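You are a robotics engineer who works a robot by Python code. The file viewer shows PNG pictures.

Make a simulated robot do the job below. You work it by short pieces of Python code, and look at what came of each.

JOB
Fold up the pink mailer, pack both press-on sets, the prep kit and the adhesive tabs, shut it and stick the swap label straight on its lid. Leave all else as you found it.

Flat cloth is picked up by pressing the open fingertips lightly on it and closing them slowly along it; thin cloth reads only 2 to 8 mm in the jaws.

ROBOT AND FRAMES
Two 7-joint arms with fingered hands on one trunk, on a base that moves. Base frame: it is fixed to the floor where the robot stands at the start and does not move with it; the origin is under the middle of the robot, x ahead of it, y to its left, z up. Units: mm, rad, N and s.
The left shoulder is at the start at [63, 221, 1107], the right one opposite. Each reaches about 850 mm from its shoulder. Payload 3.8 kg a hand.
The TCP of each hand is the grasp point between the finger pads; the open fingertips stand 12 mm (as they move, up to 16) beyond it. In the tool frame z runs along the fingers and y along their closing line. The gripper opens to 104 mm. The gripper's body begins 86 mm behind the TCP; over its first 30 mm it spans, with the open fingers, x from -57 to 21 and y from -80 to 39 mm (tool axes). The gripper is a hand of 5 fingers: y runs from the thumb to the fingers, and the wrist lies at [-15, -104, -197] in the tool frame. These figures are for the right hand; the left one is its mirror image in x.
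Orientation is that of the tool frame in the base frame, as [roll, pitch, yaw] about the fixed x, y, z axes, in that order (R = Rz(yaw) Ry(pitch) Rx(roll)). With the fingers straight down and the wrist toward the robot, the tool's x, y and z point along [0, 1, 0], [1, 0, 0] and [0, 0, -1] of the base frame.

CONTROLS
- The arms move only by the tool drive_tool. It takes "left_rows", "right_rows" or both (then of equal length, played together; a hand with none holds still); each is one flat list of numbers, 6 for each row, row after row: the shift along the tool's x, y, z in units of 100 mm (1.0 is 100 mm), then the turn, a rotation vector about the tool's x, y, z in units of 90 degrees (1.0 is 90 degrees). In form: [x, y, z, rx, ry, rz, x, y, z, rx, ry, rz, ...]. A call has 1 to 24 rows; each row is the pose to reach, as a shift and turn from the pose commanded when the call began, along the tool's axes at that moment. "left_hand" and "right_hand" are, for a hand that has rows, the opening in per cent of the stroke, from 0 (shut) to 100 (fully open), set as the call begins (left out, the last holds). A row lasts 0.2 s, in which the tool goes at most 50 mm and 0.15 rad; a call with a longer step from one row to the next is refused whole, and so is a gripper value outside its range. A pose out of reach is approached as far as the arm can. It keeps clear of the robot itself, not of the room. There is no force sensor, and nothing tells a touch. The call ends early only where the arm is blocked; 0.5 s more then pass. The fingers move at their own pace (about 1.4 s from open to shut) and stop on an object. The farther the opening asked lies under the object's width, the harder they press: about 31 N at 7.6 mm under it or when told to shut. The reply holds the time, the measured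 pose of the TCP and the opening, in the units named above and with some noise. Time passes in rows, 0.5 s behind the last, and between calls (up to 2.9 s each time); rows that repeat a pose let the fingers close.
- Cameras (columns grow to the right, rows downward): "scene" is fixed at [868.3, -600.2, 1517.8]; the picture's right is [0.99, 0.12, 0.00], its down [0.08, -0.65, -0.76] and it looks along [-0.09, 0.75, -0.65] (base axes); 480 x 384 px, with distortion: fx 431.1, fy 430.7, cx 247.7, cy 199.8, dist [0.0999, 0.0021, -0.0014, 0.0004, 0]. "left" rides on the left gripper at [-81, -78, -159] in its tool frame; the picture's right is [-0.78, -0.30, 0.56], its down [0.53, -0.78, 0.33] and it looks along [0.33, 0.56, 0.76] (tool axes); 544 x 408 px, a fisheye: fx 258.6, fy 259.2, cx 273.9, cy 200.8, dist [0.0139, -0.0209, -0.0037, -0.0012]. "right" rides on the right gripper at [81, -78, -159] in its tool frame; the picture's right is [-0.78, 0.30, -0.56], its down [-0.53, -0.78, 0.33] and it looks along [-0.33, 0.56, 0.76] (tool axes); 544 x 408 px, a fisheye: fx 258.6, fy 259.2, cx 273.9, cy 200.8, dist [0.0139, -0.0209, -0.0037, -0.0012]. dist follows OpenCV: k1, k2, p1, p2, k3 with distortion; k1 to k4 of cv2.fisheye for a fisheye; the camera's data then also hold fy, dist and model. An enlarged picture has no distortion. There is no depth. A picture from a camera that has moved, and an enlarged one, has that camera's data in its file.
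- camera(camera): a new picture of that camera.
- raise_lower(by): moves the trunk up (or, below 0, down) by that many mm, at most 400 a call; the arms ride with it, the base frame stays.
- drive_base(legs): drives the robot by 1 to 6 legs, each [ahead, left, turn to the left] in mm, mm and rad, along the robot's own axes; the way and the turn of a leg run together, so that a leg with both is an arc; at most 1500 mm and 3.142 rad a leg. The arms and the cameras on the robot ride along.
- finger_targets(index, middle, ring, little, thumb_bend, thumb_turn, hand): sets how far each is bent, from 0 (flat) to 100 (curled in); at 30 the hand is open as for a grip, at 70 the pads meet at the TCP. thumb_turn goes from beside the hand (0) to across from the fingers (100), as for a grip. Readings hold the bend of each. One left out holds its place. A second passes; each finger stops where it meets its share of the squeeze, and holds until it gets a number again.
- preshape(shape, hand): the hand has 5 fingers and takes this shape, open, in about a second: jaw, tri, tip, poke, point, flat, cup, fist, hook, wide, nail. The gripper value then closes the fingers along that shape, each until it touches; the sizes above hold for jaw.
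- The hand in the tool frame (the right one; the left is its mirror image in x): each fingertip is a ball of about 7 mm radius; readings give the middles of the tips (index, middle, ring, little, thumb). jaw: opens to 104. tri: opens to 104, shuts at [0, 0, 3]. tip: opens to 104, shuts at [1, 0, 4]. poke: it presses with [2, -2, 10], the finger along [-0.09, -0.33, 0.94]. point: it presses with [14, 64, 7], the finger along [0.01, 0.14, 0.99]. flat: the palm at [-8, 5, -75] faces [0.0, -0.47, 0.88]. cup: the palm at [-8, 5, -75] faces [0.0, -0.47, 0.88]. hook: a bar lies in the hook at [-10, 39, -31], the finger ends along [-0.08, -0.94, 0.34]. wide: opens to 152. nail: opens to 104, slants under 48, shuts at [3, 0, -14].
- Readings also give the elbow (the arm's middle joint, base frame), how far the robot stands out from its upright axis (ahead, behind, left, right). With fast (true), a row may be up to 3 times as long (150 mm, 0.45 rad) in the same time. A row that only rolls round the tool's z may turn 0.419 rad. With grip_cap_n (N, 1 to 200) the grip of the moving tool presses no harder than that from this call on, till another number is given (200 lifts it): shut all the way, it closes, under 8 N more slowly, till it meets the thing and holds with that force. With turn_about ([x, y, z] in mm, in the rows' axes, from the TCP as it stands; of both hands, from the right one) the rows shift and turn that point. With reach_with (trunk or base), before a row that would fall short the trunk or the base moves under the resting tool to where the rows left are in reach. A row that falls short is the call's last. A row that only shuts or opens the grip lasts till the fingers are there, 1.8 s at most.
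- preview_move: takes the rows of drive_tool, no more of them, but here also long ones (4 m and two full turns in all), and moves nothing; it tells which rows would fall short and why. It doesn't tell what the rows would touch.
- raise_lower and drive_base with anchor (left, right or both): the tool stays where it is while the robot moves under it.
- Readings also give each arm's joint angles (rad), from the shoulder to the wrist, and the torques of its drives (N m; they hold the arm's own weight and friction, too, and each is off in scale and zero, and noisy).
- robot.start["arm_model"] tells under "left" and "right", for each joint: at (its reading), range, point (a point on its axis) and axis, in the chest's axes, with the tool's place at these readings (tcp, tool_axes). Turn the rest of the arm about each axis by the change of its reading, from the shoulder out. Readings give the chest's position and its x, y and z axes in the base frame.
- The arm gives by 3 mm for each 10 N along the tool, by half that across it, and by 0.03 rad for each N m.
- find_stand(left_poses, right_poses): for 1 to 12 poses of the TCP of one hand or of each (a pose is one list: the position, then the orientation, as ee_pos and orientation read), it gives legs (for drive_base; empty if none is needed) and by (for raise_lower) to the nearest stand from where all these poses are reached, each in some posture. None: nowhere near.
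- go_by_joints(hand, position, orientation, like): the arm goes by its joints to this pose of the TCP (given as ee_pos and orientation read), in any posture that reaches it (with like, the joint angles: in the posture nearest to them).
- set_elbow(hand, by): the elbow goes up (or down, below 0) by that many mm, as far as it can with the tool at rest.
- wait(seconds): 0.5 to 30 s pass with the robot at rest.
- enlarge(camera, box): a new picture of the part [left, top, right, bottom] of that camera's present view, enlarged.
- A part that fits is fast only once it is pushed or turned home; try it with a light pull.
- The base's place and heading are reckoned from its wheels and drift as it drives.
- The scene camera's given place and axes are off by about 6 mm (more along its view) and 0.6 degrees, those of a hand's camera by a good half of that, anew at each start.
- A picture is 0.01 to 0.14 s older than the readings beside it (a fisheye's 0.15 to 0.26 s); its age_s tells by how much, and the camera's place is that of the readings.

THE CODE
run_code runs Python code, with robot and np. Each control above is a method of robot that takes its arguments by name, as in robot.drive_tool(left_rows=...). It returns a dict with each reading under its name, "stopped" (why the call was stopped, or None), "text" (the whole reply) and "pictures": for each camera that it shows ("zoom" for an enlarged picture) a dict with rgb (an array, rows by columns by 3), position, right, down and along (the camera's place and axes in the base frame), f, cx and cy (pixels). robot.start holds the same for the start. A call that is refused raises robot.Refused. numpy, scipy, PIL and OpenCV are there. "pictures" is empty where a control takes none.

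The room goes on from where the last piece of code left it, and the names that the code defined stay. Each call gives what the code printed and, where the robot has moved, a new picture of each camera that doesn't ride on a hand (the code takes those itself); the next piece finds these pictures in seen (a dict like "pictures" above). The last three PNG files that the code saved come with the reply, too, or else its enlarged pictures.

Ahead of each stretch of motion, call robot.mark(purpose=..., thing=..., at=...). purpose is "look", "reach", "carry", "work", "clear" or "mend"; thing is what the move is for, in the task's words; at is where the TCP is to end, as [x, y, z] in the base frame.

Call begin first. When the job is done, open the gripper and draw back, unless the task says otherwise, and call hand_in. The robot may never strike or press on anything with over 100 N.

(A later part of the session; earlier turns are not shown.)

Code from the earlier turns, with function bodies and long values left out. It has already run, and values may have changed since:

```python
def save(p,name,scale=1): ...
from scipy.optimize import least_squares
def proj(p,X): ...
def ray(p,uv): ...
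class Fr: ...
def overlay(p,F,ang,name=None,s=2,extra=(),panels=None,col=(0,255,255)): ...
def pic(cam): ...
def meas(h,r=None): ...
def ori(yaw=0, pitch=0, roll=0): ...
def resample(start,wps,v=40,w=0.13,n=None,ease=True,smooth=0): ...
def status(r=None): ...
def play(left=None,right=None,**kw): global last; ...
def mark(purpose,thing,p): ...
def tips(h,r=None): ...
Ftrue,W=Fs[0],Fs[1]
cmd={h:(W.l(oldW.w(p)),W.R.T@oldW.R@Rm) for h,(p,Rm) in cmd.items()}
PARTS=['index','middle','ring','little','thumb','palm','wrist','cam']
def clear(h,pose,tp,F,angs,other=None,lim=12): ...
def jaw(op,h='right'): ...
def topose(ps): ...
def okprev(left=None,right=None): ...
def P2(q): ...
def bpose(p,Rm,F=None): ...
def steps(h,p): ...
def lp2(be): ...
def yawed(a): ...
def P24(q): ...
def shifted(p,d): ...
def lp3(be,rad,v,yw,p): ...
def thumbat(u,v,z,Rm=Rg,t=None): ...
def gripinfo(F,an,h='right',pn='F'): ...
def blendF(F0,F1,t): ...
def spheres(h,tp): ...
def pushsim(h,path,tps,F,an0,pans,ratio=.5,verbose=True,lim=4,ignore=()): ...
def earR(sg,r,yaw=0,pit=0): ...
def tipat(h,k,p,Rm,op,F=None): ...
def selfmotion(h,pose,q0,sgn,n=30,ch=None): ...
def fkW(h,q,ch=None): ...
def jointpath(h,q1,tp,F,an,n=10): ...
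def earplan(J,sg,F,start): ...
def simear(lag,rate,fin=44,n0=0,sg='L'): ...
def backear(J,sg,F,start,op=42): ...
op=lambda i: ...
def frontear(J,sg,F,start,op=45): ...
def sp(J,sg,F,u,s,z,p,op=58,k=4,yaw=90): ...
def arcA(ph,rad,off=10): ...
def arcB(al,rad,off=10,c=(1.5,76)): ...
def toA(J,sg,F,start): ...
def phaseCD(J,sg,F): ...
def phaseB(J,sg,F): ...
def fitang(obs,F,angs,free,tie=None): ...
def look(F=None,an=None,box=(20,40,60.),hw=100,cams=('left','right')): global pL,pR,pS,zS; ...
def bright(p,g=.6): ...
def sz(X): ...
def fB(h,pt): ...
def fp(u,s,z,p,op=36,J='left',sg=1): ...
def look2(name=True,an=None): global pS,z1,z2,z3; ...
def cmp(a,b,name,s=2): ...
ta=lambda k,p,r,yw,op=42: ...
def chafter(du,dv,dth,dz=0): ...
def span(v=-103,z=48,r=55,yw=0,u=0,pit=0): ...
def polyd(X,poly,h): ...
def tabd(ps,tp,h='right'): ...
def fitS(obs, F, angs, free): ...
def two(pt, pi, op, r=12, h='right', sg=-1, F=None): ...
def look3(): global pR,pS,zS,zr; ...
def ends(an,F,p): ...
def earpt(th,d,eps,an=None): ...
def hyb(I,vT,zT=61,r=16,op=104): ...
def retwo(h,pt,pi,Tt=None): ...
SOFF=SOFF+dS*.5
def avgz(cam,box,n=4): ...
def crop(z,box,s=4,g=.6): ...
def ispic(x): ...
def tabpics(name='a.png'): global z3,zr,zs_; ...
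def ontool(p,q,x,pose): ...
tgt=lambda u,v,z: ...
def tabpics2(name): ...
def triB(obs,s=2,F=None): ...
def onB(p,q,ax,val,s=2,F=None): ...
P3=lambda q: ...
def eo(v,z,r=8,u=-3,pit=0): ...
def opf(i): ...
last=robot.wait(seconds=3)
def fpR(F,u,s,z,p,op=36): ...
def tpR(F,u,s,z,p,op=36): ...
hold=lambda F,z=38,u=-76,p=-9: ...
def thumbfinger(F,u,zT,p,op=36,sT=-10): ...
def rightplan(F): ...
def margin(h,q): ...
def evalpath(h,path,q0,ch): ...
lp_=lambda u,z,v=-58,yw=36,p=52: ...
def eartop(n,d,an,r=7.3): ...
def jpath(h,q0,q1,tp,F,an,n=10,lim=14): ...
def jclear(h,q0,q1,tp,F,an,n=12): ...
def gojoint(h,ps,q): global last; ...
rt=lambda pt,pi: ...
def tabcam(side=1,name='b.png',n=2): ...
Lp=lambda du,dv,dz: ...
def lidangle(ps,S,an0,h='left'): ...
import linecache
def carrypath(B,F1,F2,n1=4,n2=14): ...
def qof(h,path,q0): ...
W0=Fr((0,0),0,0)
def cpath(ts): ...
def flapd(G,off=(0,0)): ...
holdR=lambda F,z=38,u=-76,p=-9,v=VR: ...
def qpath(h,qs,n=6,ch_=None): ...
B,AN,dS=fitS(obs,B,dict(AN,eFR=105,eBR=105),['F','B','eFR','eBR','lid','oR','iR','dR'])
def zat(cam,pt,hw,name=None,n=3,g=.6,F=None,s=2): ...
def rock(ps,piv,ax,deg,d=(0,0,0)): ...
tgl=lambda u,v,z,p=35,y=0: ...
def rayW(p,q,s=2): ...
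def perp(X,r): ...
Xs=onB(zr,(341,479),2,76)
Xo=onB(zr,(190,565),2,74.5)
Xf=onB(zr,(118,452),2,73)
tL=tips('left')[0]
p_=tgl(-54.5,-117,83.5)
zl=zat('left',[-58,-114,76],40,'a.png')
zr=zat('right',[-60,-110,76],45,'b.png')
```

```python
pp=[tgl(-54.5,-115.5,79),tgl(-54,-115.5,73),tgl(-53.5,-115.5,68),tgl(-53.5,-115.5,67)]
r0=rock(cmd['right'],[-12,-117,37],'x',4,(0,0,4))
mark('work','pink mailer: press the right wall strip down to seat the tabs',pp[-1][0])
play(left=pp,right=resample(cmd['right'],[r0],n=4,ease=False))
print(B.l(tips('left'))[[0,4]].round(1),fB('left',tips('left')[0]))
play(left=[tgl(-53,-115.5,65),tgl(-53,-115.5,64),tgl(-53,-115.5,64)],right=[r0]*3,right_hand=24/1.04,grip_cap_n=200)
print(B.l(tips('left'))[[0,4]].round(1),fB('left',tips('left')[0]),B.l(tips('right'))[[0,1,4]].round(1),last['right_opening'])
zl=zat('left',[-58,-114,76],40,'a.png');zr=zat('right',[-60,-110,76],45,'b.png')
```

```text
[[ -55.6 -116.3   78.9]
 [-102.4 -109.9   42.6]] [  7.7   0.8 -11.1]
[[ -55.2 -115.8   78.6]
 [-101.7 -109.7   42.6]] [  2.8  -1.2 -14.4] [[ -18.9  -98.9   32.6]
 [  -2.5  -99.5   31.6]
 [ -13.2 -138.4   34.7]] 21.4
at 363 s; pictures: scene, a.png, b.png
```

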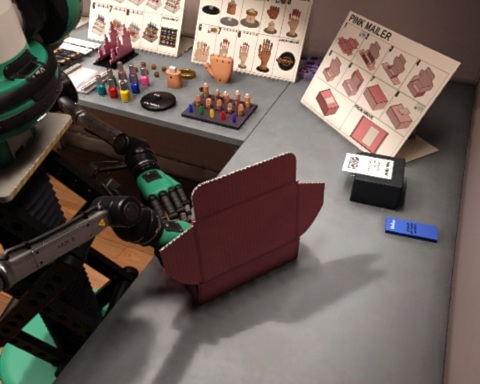

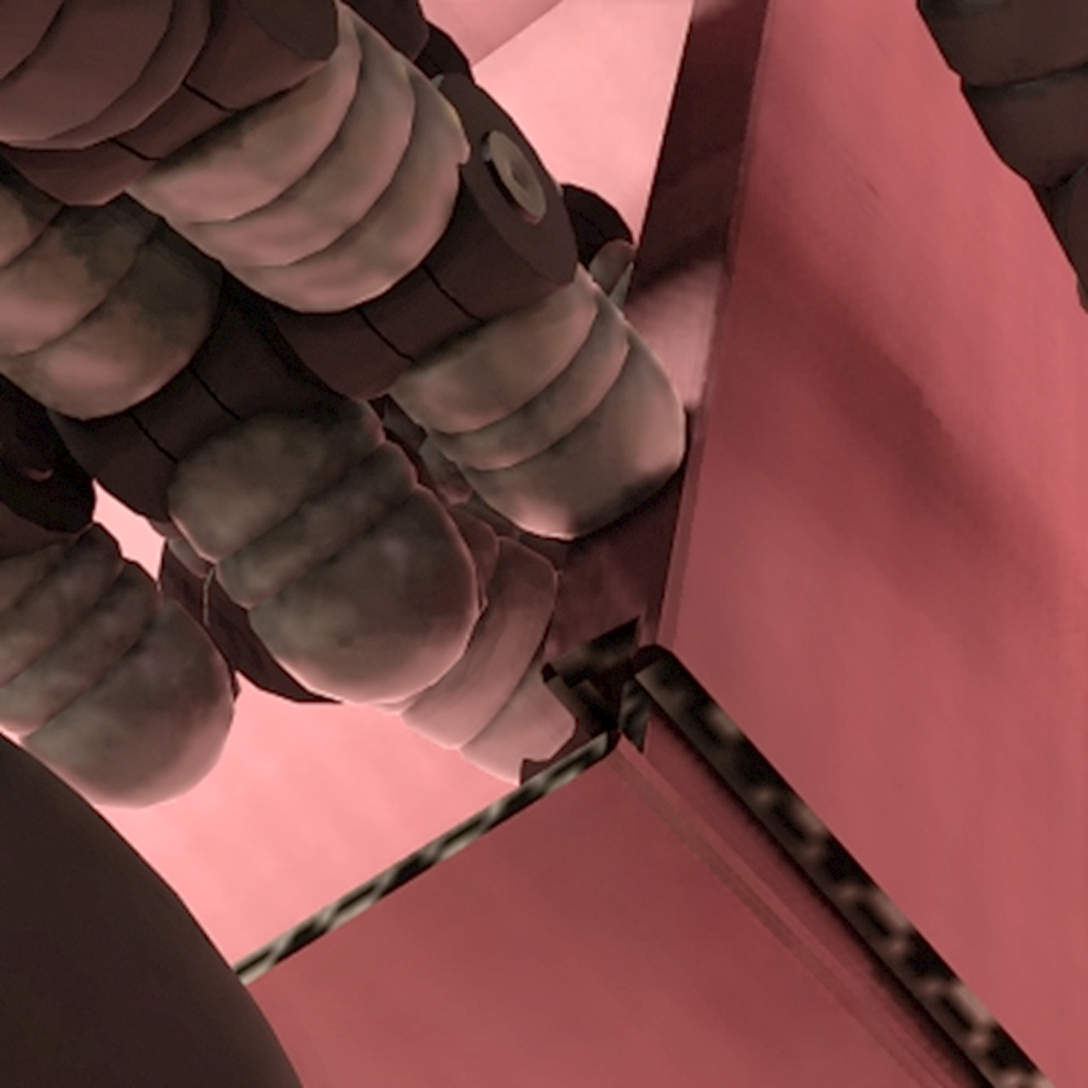

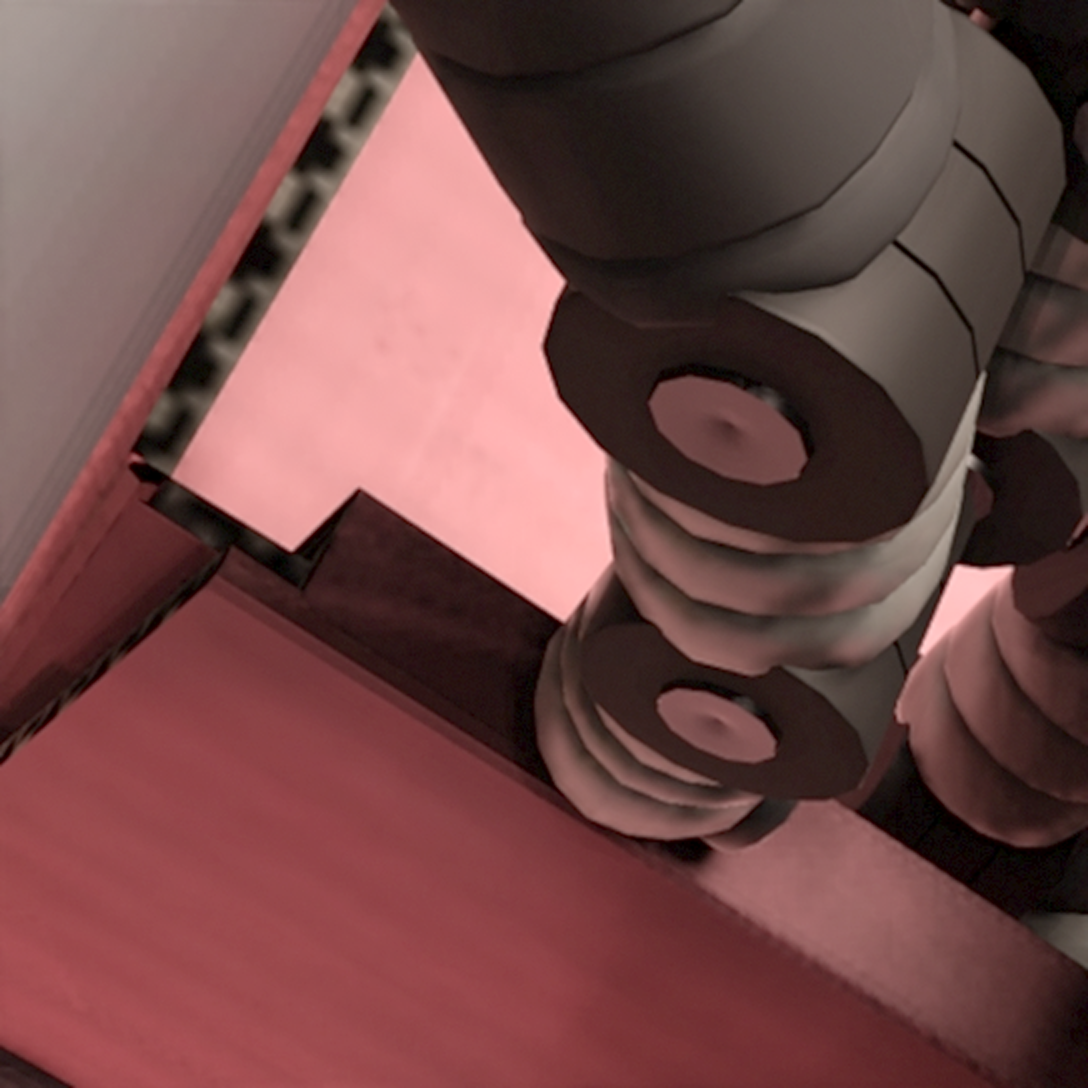

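```python
pp=[tgl(-52.5,-115,61),tgl(-52,-115,58.5),tgl(-52,-115,58.5)]
mark('work','pink mailer: press the right wall strip home',pp[-1][0])
play(left=pp);print(B.l(tips('left'))[[0,4]].round(1),fB('left',tips('left')[0]))
zr=zat('right',[-60,-110,76],45,'b.png')
mv=[tgl(-53,-115.5,72),tgl(-55,-115,88)]+resample(tgl(-55,-115,88),[tgl(-60,-92,106),bpose([-74,-20,112],ori(0,20)),hold(B,94,-78,4),hold(B,64,-77,-7),hold(B,40,-76)],v=38,w=.13,smooth=1)
print(steps('left',mv),[clear('left',ps,jaw(48,'left'),B,AN,('right',meas('right'),last['right_fingertips']),6) for ps in mv])
if okprev(left=mv):
    mark('reach','pink mailer: front wall',mv[-1][0])
    play(left=mv,left_hand=48/1.52)
    print(B.l(tips('left'))[[0,1,4]].round(1),B.l(tips('right'))[[0,1,4]].round(1))
    zl=zat('left',[-20,-110,30],60,'a.png');zr=zat('right',[-60,-110,76],45,'c.png')
```

```text
[[ -52.5 -117.6   77.9]
 [ -99.1 -111.4   41.5]] [  2.7  -1.6 -21.3]
(np.float64(32.7), np.float64(0.129)) ['sR/index:-7 eFR/index:-5 oR/index:-5 iR/index:-3 iR/middle:3 sR/middle:5 OTHER index/ring:11', 'sR/index:5 OTHER index/middle:11', 'OTHER index/middle:12', 'OTHER index/index:15', 'OTHER index/index:37', '', '', '', '', '']
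[[ -45.4   37.    32.9]
 [ -44.5   53.8   33.4]
 [-106.5   44.4   42.5]] [[ -17.7  -98.1   33.1]
 [  -1.3  -98.8   32.1]
 [ -11.9 -137.7   35.2]]
at 367 s; pictures: scene, b.png, a.png, c.png
```

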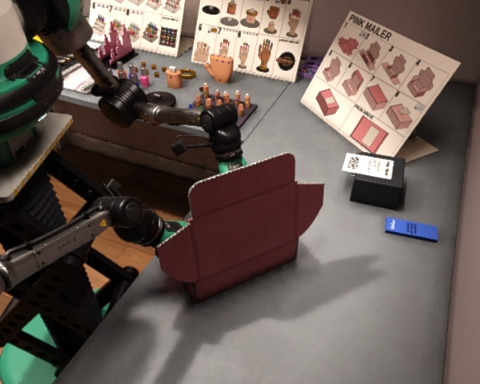

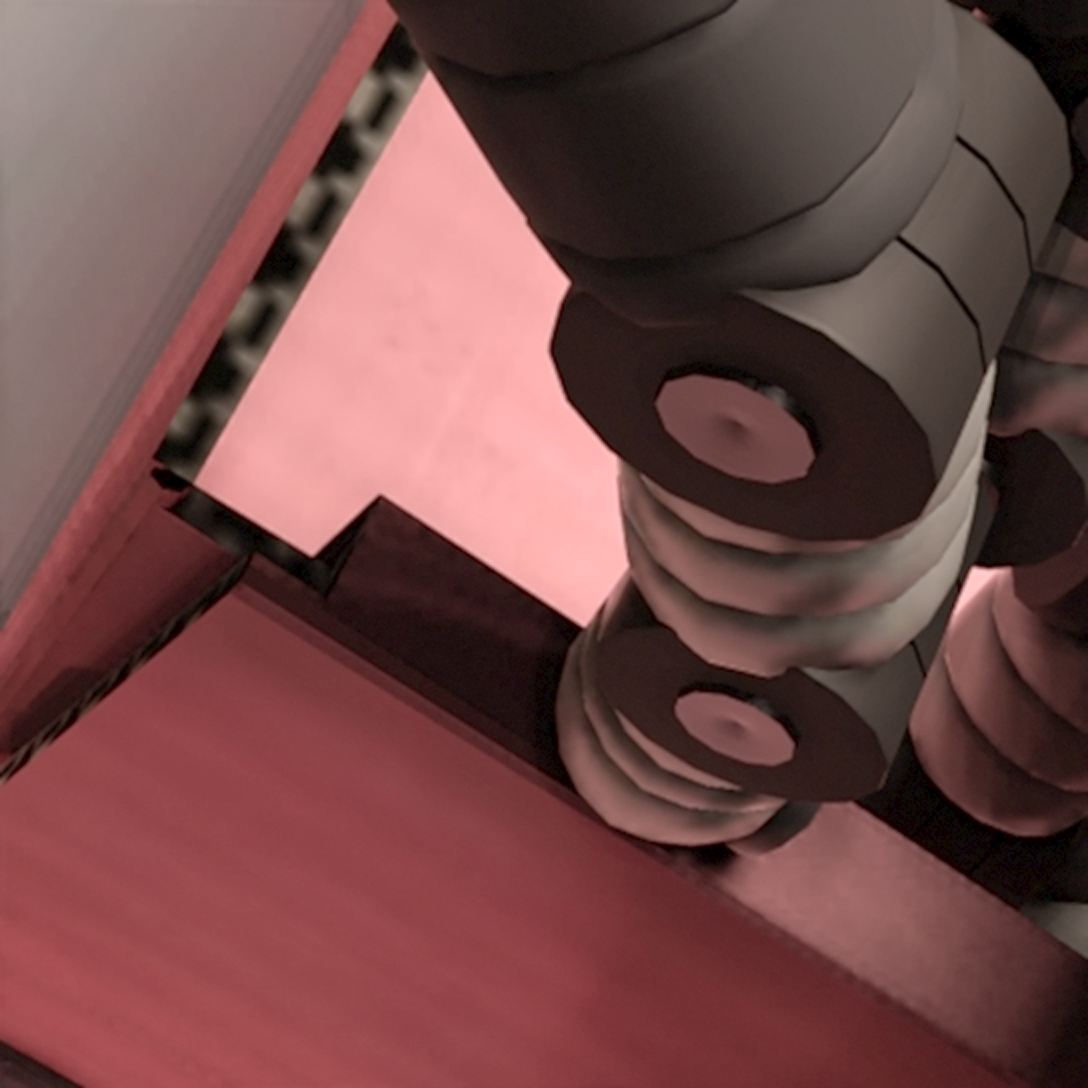

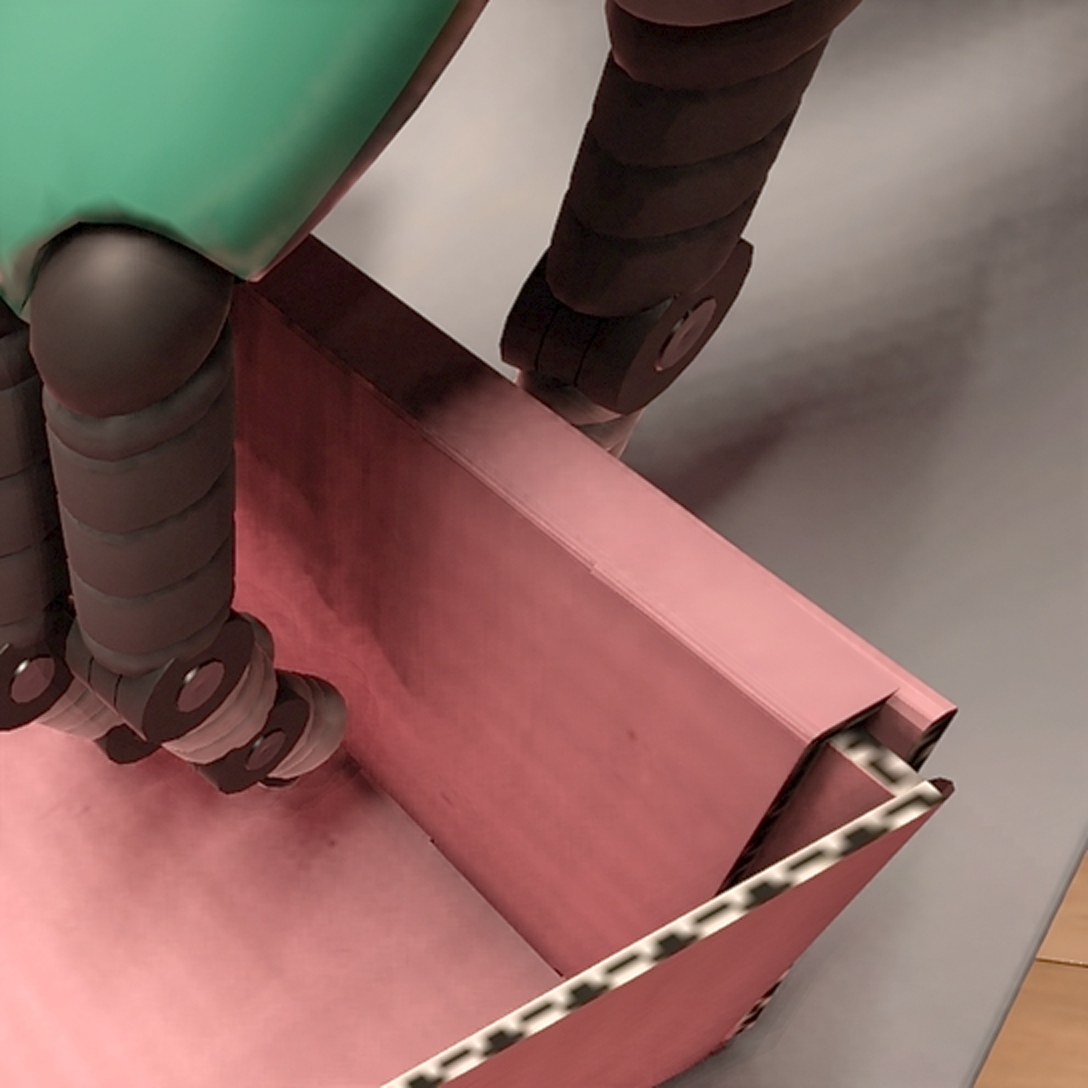

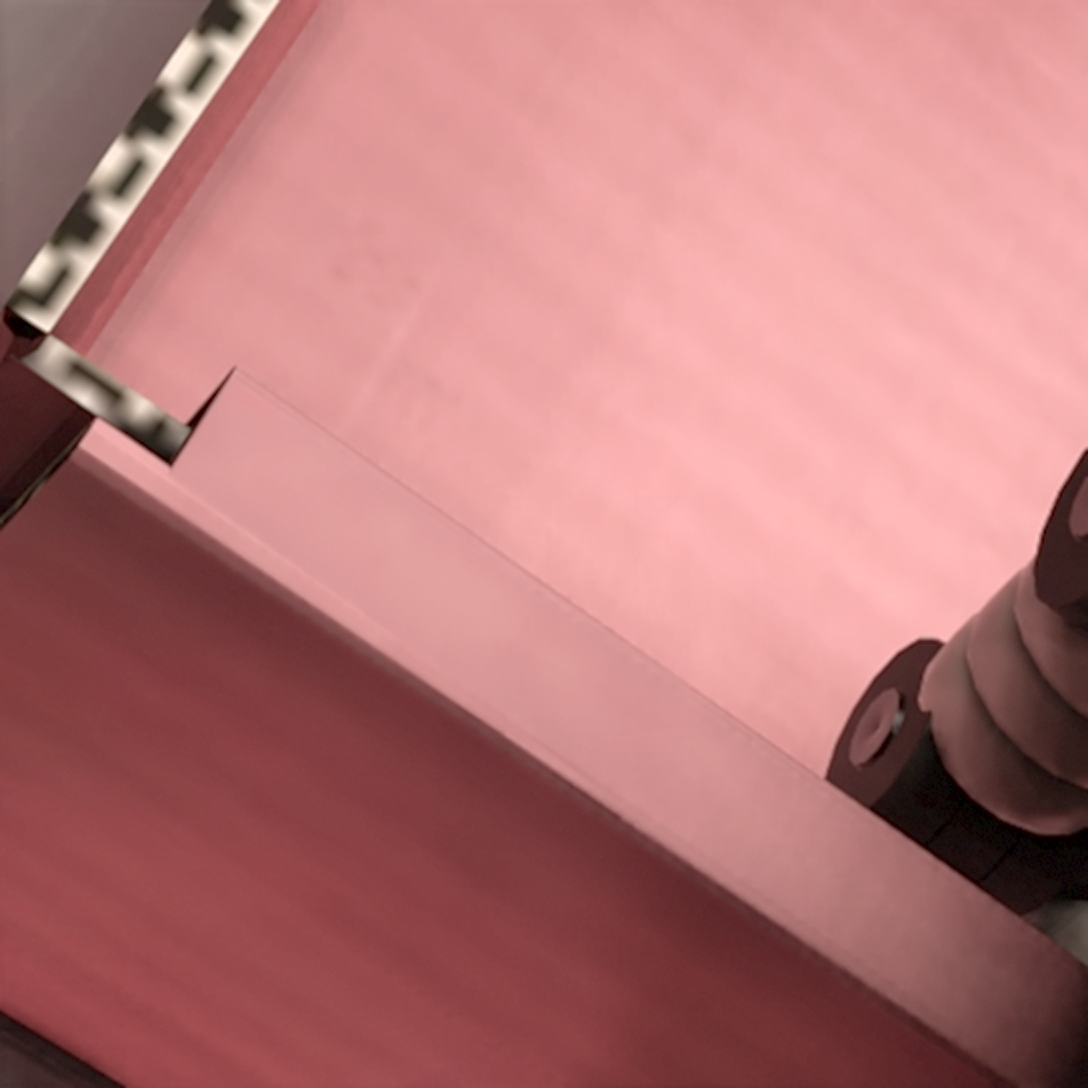

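```python
z=avgz('scene',[300,5,470,165],4);z['rgb']=z['rgb'].astype(np.uint8);save(z,'card.png',3)
z=avgz('scene',[330,140,450,250],4);z['rgb']=z['rgb'].astype(np.uint8);save(z,'pr.png',3)
pL=pic('left');overlay(pL,B,AN,'l.png',2)
```

```text
at 367 s; pictures: card.png, pr.png, l.png
```

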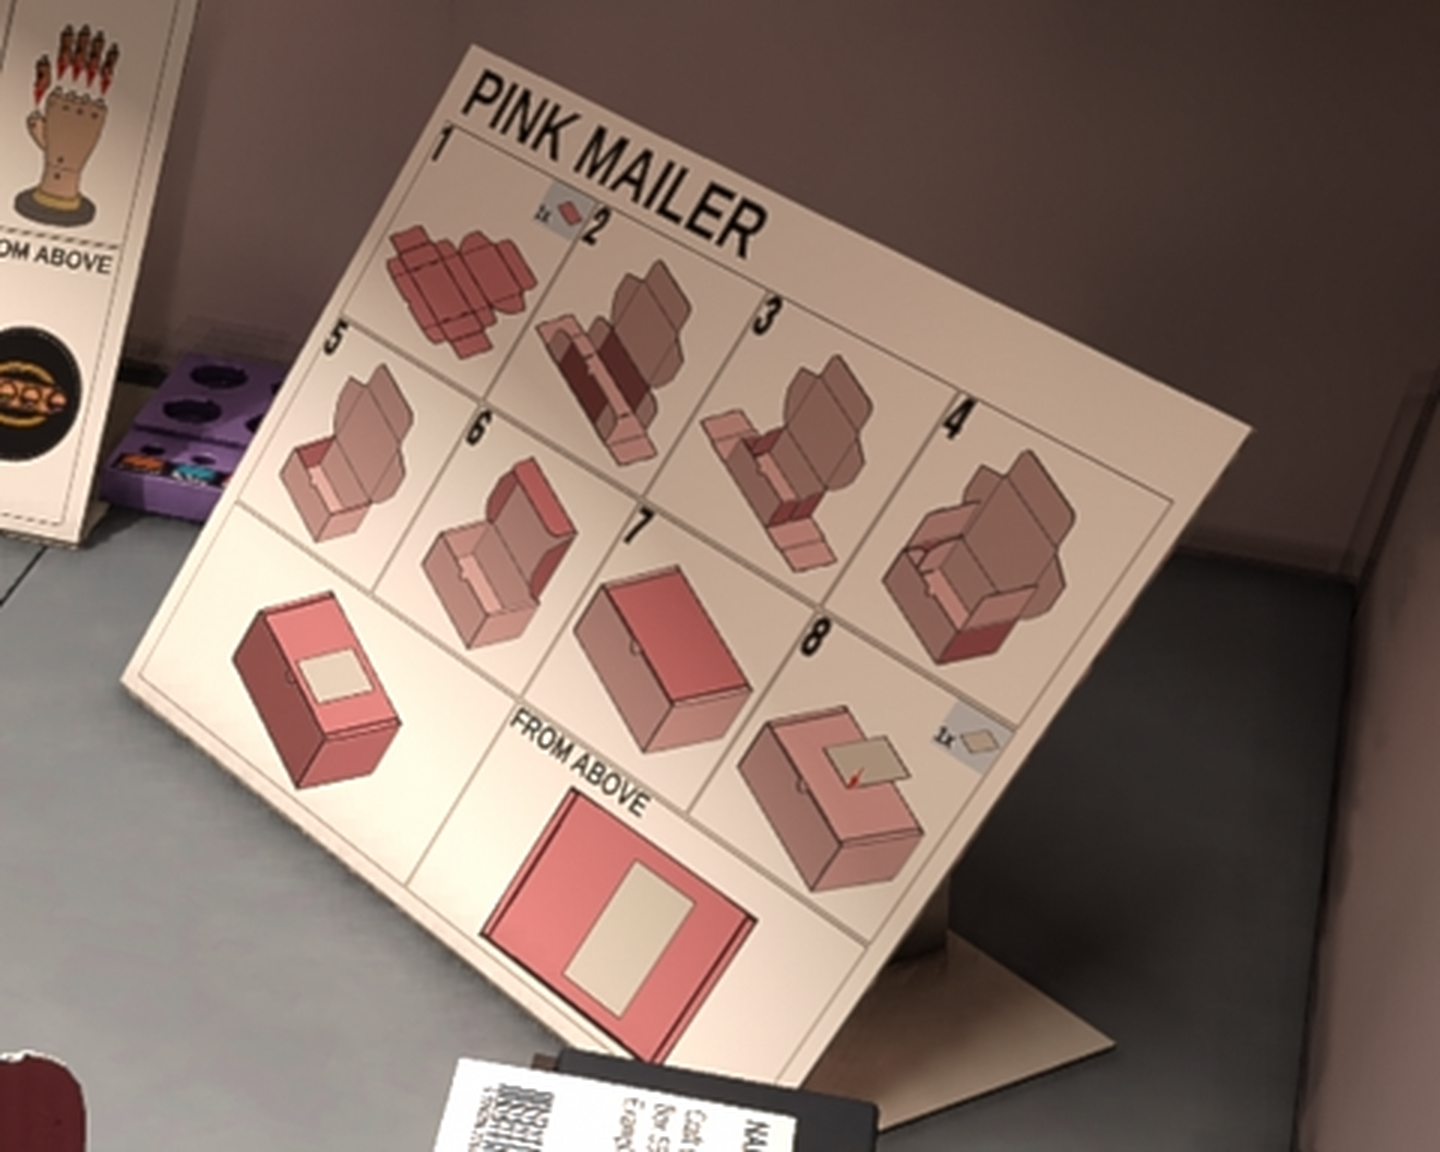

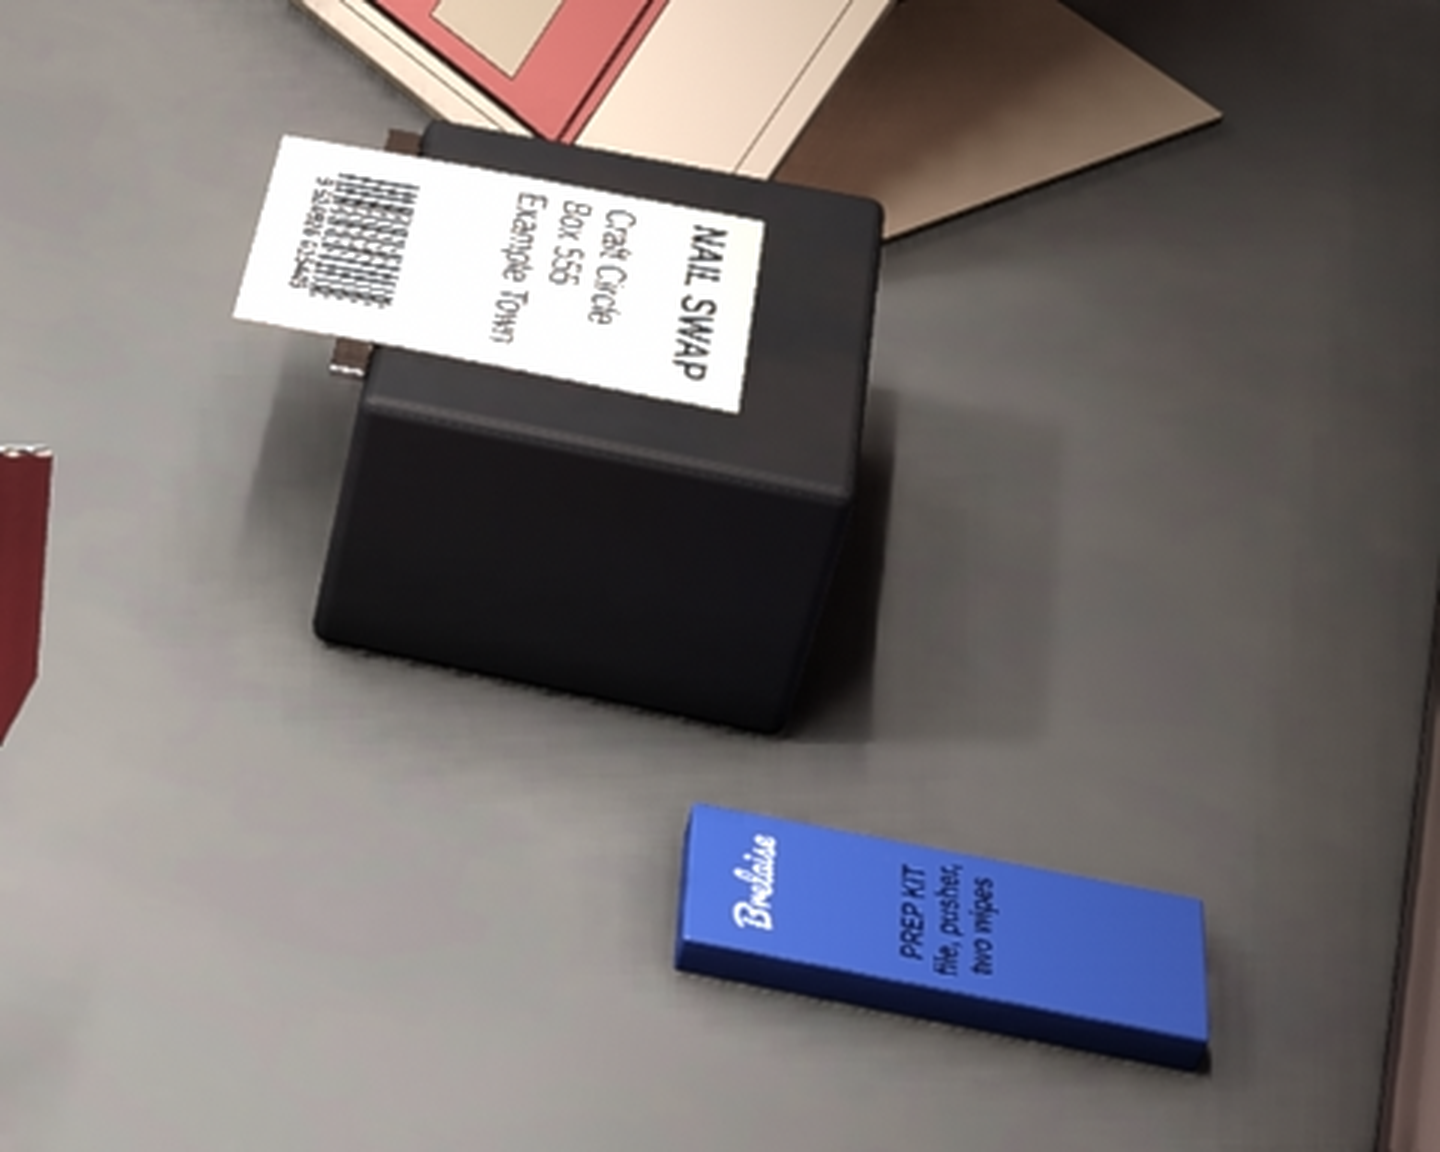

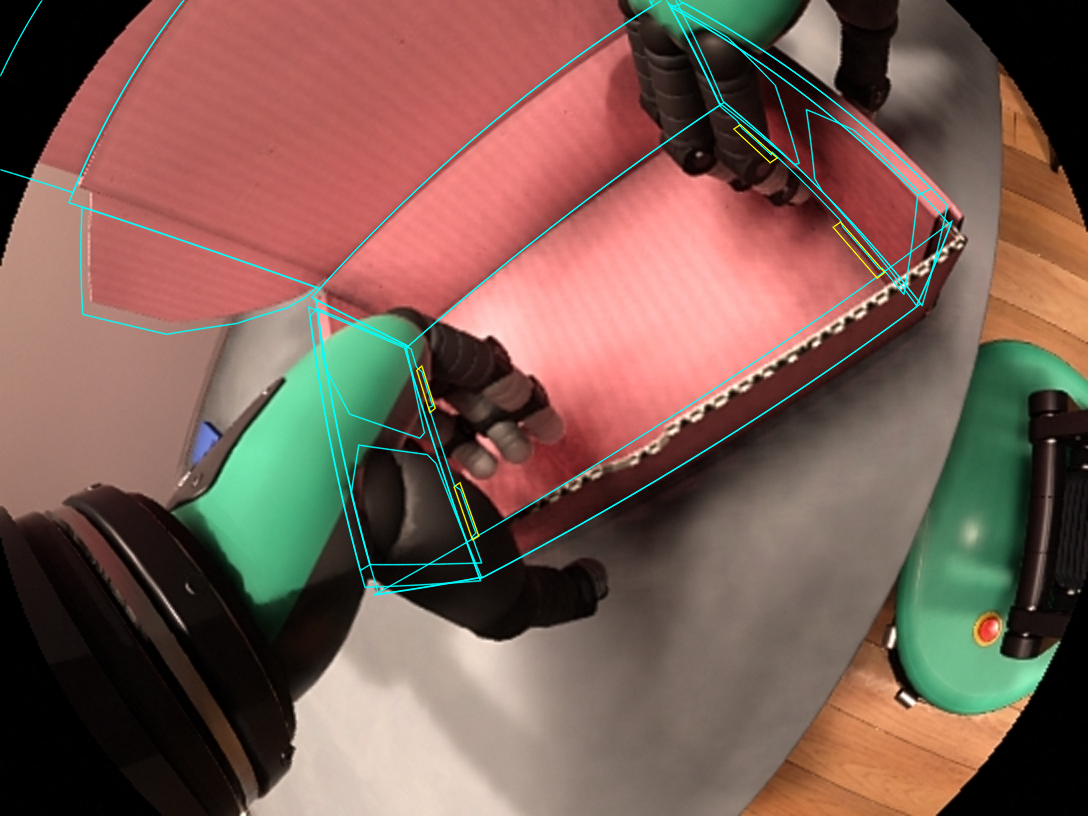

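```python
print(last['text'])
print(PARTS, W.o, np.degrees(W.a))
```

```text
clock: 367.1
left_ee_pos: [742.9, 112.8, 843.7]
left_orientation: [-3.003, -0.005, 0.686]
left_opening: 47.7
left_shape: wide
left_bend: [51.0, 52.0, 52.0, 51.0, 52.0, 100.0]
left_fingertips: [[-6.2, 30.3, 4.2], [10.6, 31.1, 3.7], [27.4, 31.4, 0.1], [41.6, 33.9, -12.5], [1.0, -31.6, 3.2]]
left_joint angles: [0.368, 0.194, -0.546, 1.742, -2.644, 1.415, 2.826]
left_joint torques: [9.28, -0.61, 2.93, 6.62, 0.04, -0.9, -0.2]
left_elbow: [429.9, 341.7, 972.5]
right_ee_pos: [659.1, -37.9, 839.9]
right_orientation: [-3.091, -0.002, 2.261]
right_opening: 21.4
right_shape: jaw
right_bend: [60.0, 61.0, 61.0, 61.0, 62.0, 100.0]
right_fingertips: [[5.8, 19.3, 3.5], [-10.6, 18.7, 4.5], [-27.4, 18.5, -0.1], [-42.3, 21.8, -11.7], [0.1, -20.3, 3.3]]
right_joint angles: [0.815, 1.127, -1.405, 2.227, 0.572, -0.836, 0.679]
right_joint torques: [7.42, 3.21, 6.02, 2.36, -0.43, 0.59, -0.01]
right_elbow: [453.9, -390.6, 1137.4]
left joints allow a turn about the tool's z of: [2.094, -0.175]
trunk travel left (down, up): [-314.0, 142.0]
robot x, y, heading: [301.8, 72.4, 0.04]
stands out: [517.0, 377.0, 359.0, 539.0]
chest position: [288.4, 72.6, 1244.0]
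chest axes: [[0.9976, 0.0424, -0.0549], [-0.0425, 0.9991, 0.0], [0.0549, 0.0024, 0.9985]]
['index', 'middle', 'ring', 'little', 'thumb', 'palm', 'wrist', 'cam'] [736.649568    -1.08687575 802.38801668] -12.96047782993158
at 367 s; pictures: none, as the robot has not moved
```

```python
print([ (n,onB(zl0,q,2,z_,F=W0)) for zl0 in [] for n,q,z_ in []])
coral=(np.array([335.,-268,6]),ori(-2,0));mint=(np.array([358.,-333,6]),ori(-7,0))
kitA=(np.array([366.,256,6]),ori(0,0));kitB=(np.array([360.,256,6]),ori(-90,0,0))
lab=(np.array([190.,352,80]),ori(0,60))
Bt=Fr((50,-10),0,0)
inR=bpose([0,-40,10],ori(90,0),Bt);inL=bpose([0,60,10],ori(-90,0),Bt)
for nm,L_,R_ in (('sets',None,[coral,mint,inR]),('kitA',[kitA],None),('kitB',[kitB],None),('all',[kitA,lab],[coral,mint,inR])):
    a={}
    if L_:a['left_poses']=[topose(p) for p in L_]
    if R_:a['right_poses']=[topose(p) for p in R_]
    r=robot.find_stand(**a);print(nm,r['text'].split('\n')[:3],{k:v for k,v in r.items() if k in('legs','by')})
ks=[k for k in linecache.cache if k.startswith('code') and ('raise_lower' in ''.join(linecache.cache[k][2]) or 'drive_base' in ''.join(linecache.cache[k][2]))];print(ks)
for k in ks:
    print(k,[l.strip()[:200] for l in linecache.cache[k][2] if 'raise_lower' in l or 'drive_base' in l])
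pS=pic('scene');save(bright(pS,.6),'s.png',3)
```

```text
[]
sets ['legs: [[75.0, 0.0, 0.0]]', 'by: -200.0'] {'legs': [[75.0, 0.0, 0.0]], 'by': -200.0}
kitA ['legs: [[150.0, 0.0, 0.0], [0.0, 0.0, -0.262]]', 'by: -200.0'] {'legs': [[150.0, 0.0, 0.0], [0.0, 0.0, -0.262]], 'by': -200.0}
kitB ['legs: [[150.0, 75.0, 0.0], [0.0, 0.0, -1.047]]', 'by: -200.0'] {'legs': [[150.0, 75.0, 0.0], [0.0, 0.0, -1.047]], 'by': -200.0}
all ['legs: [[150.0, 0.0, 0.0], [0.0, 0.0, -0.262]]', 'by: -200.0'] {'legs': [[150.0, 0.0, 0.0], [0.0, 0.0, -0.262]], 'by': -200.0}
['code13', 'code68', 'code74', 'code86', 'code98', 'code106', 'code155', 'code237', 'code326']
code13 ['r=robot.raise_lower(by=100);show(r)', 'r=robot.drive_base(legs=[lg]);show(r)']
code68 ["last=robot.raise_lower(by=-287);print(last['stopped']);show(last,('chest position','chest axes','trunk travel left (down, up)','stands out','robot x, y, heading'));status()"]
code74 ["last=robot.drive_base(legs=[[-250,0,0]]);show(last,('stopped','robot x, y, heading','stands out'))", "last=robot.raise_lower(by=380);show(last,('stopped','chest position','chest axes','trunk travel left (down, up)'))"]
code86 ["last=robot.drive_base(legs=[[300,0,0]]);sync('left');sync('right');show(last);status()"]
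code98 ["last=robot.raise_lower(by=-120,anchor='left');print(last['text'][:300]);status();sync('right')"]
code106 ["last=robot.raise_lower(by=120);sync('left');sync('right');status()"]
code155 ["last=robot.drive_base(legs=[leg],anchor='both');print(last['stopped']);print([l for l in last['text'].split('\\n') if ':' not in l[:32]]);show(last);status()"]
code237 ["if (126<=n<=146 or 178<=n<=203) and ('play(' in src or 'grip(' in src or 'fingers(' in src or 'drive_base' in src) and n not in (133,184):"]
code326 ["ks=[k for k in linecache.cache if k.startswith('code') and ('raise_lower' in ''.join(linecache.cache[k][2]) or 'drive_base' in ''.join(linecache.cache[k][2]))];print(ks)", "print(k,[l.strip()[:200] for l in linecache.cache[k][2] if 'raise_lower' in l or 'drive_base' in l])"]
at 367 s; pictures: scene, s.png
```

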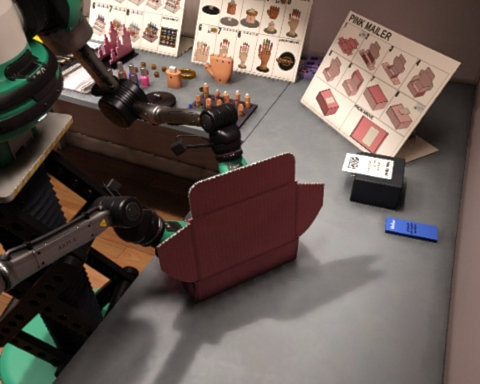

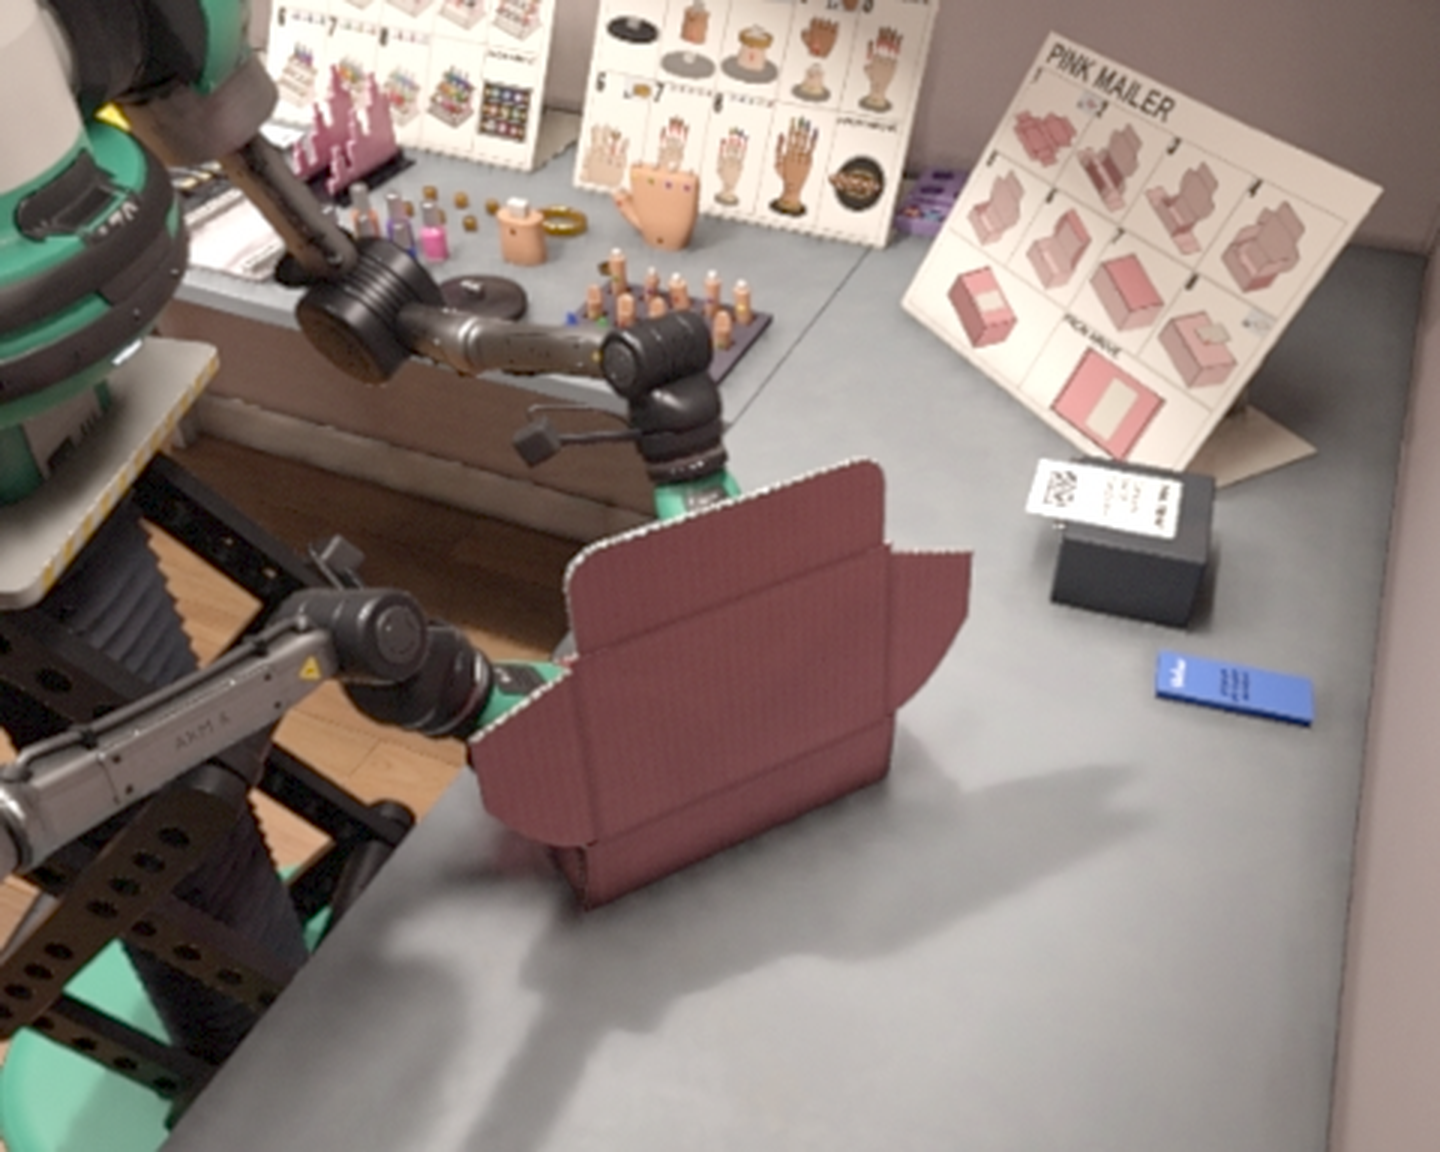

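```python
x0,y0,h0=last['robot x, y, heading'];bc=W.l(np.array([x0,y0,0.]));RB=Fr(bc[:2],h0-W.a,0);print(bc.round(),np.degrees(RB.a))
pS=shifted(pic('scene'),SOFF)
for z_ in (40,80,120,160,200):
    print(z_,onB(pS,(217,350),2,z_,s=3,F=RB),onB(pS,(33,592),2,z_,s=3,F=RB))
for z_ in (-500,-400,-300,-200,-100):
    print(z_,onB(pS,(392,818),2,z_,s=3,F=RB),onB(pS,(215,770),2,z_,s=3,F=RB),onB(pS,(280,1000),2,z_,s=3,F=RB))
pL=pic('left');pR=pic('right');save(bright(pL,.55),'l.png',2);save(bright(pR,.55),'r.png',2)
z=avgz('scene',[0,100,200,384],3);z['rgb']=z['rgb'].astype(np.uint8);save(bright(z,.5),'s.png',3)
```

```text
[-440.  -26. -802.] 15.252309010454873
40 [-82.7 397.5  40. ] [-74.8  31.6  40. ]
80 [-45.6 333.7  80. ] [-38.1 -10.6  80. ]
120 [ -8.4 269.9 120. ] [ -1.4 -52.9 120. ]
160 [ 28.8 206.1 160. ] [ 35.3 -95.1 160. ]
200 [ 65.9 142.3 200. ] [  72.  -137.3  200. ]
-500 [  38.6  258.3 -500. ] [-195.4  310.5 -500. ] [  -0.8   15.5 -500. ]
-400 [  80.4  181.  -400. ] [-134.4  228.8 -400. ] [  44.2  -41.9 -400. ]
-300 [ 122.1  103.6 -300. ] [ -73.4  147.2 -300. ] [  89.2  -99.4 -300. ]
-200 [ 163.9   26.2 -200. ] [ -12.4   65.5 -200. ] [ 134.2 -156.8 -200. ]
-100 [ 205.7  -51.2 -100. ] [  48.5  -16.1 -100. ] [ 179.2 -214.3 -100. ]
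at 367 s; pictures: l.png, r.png, s.png
```

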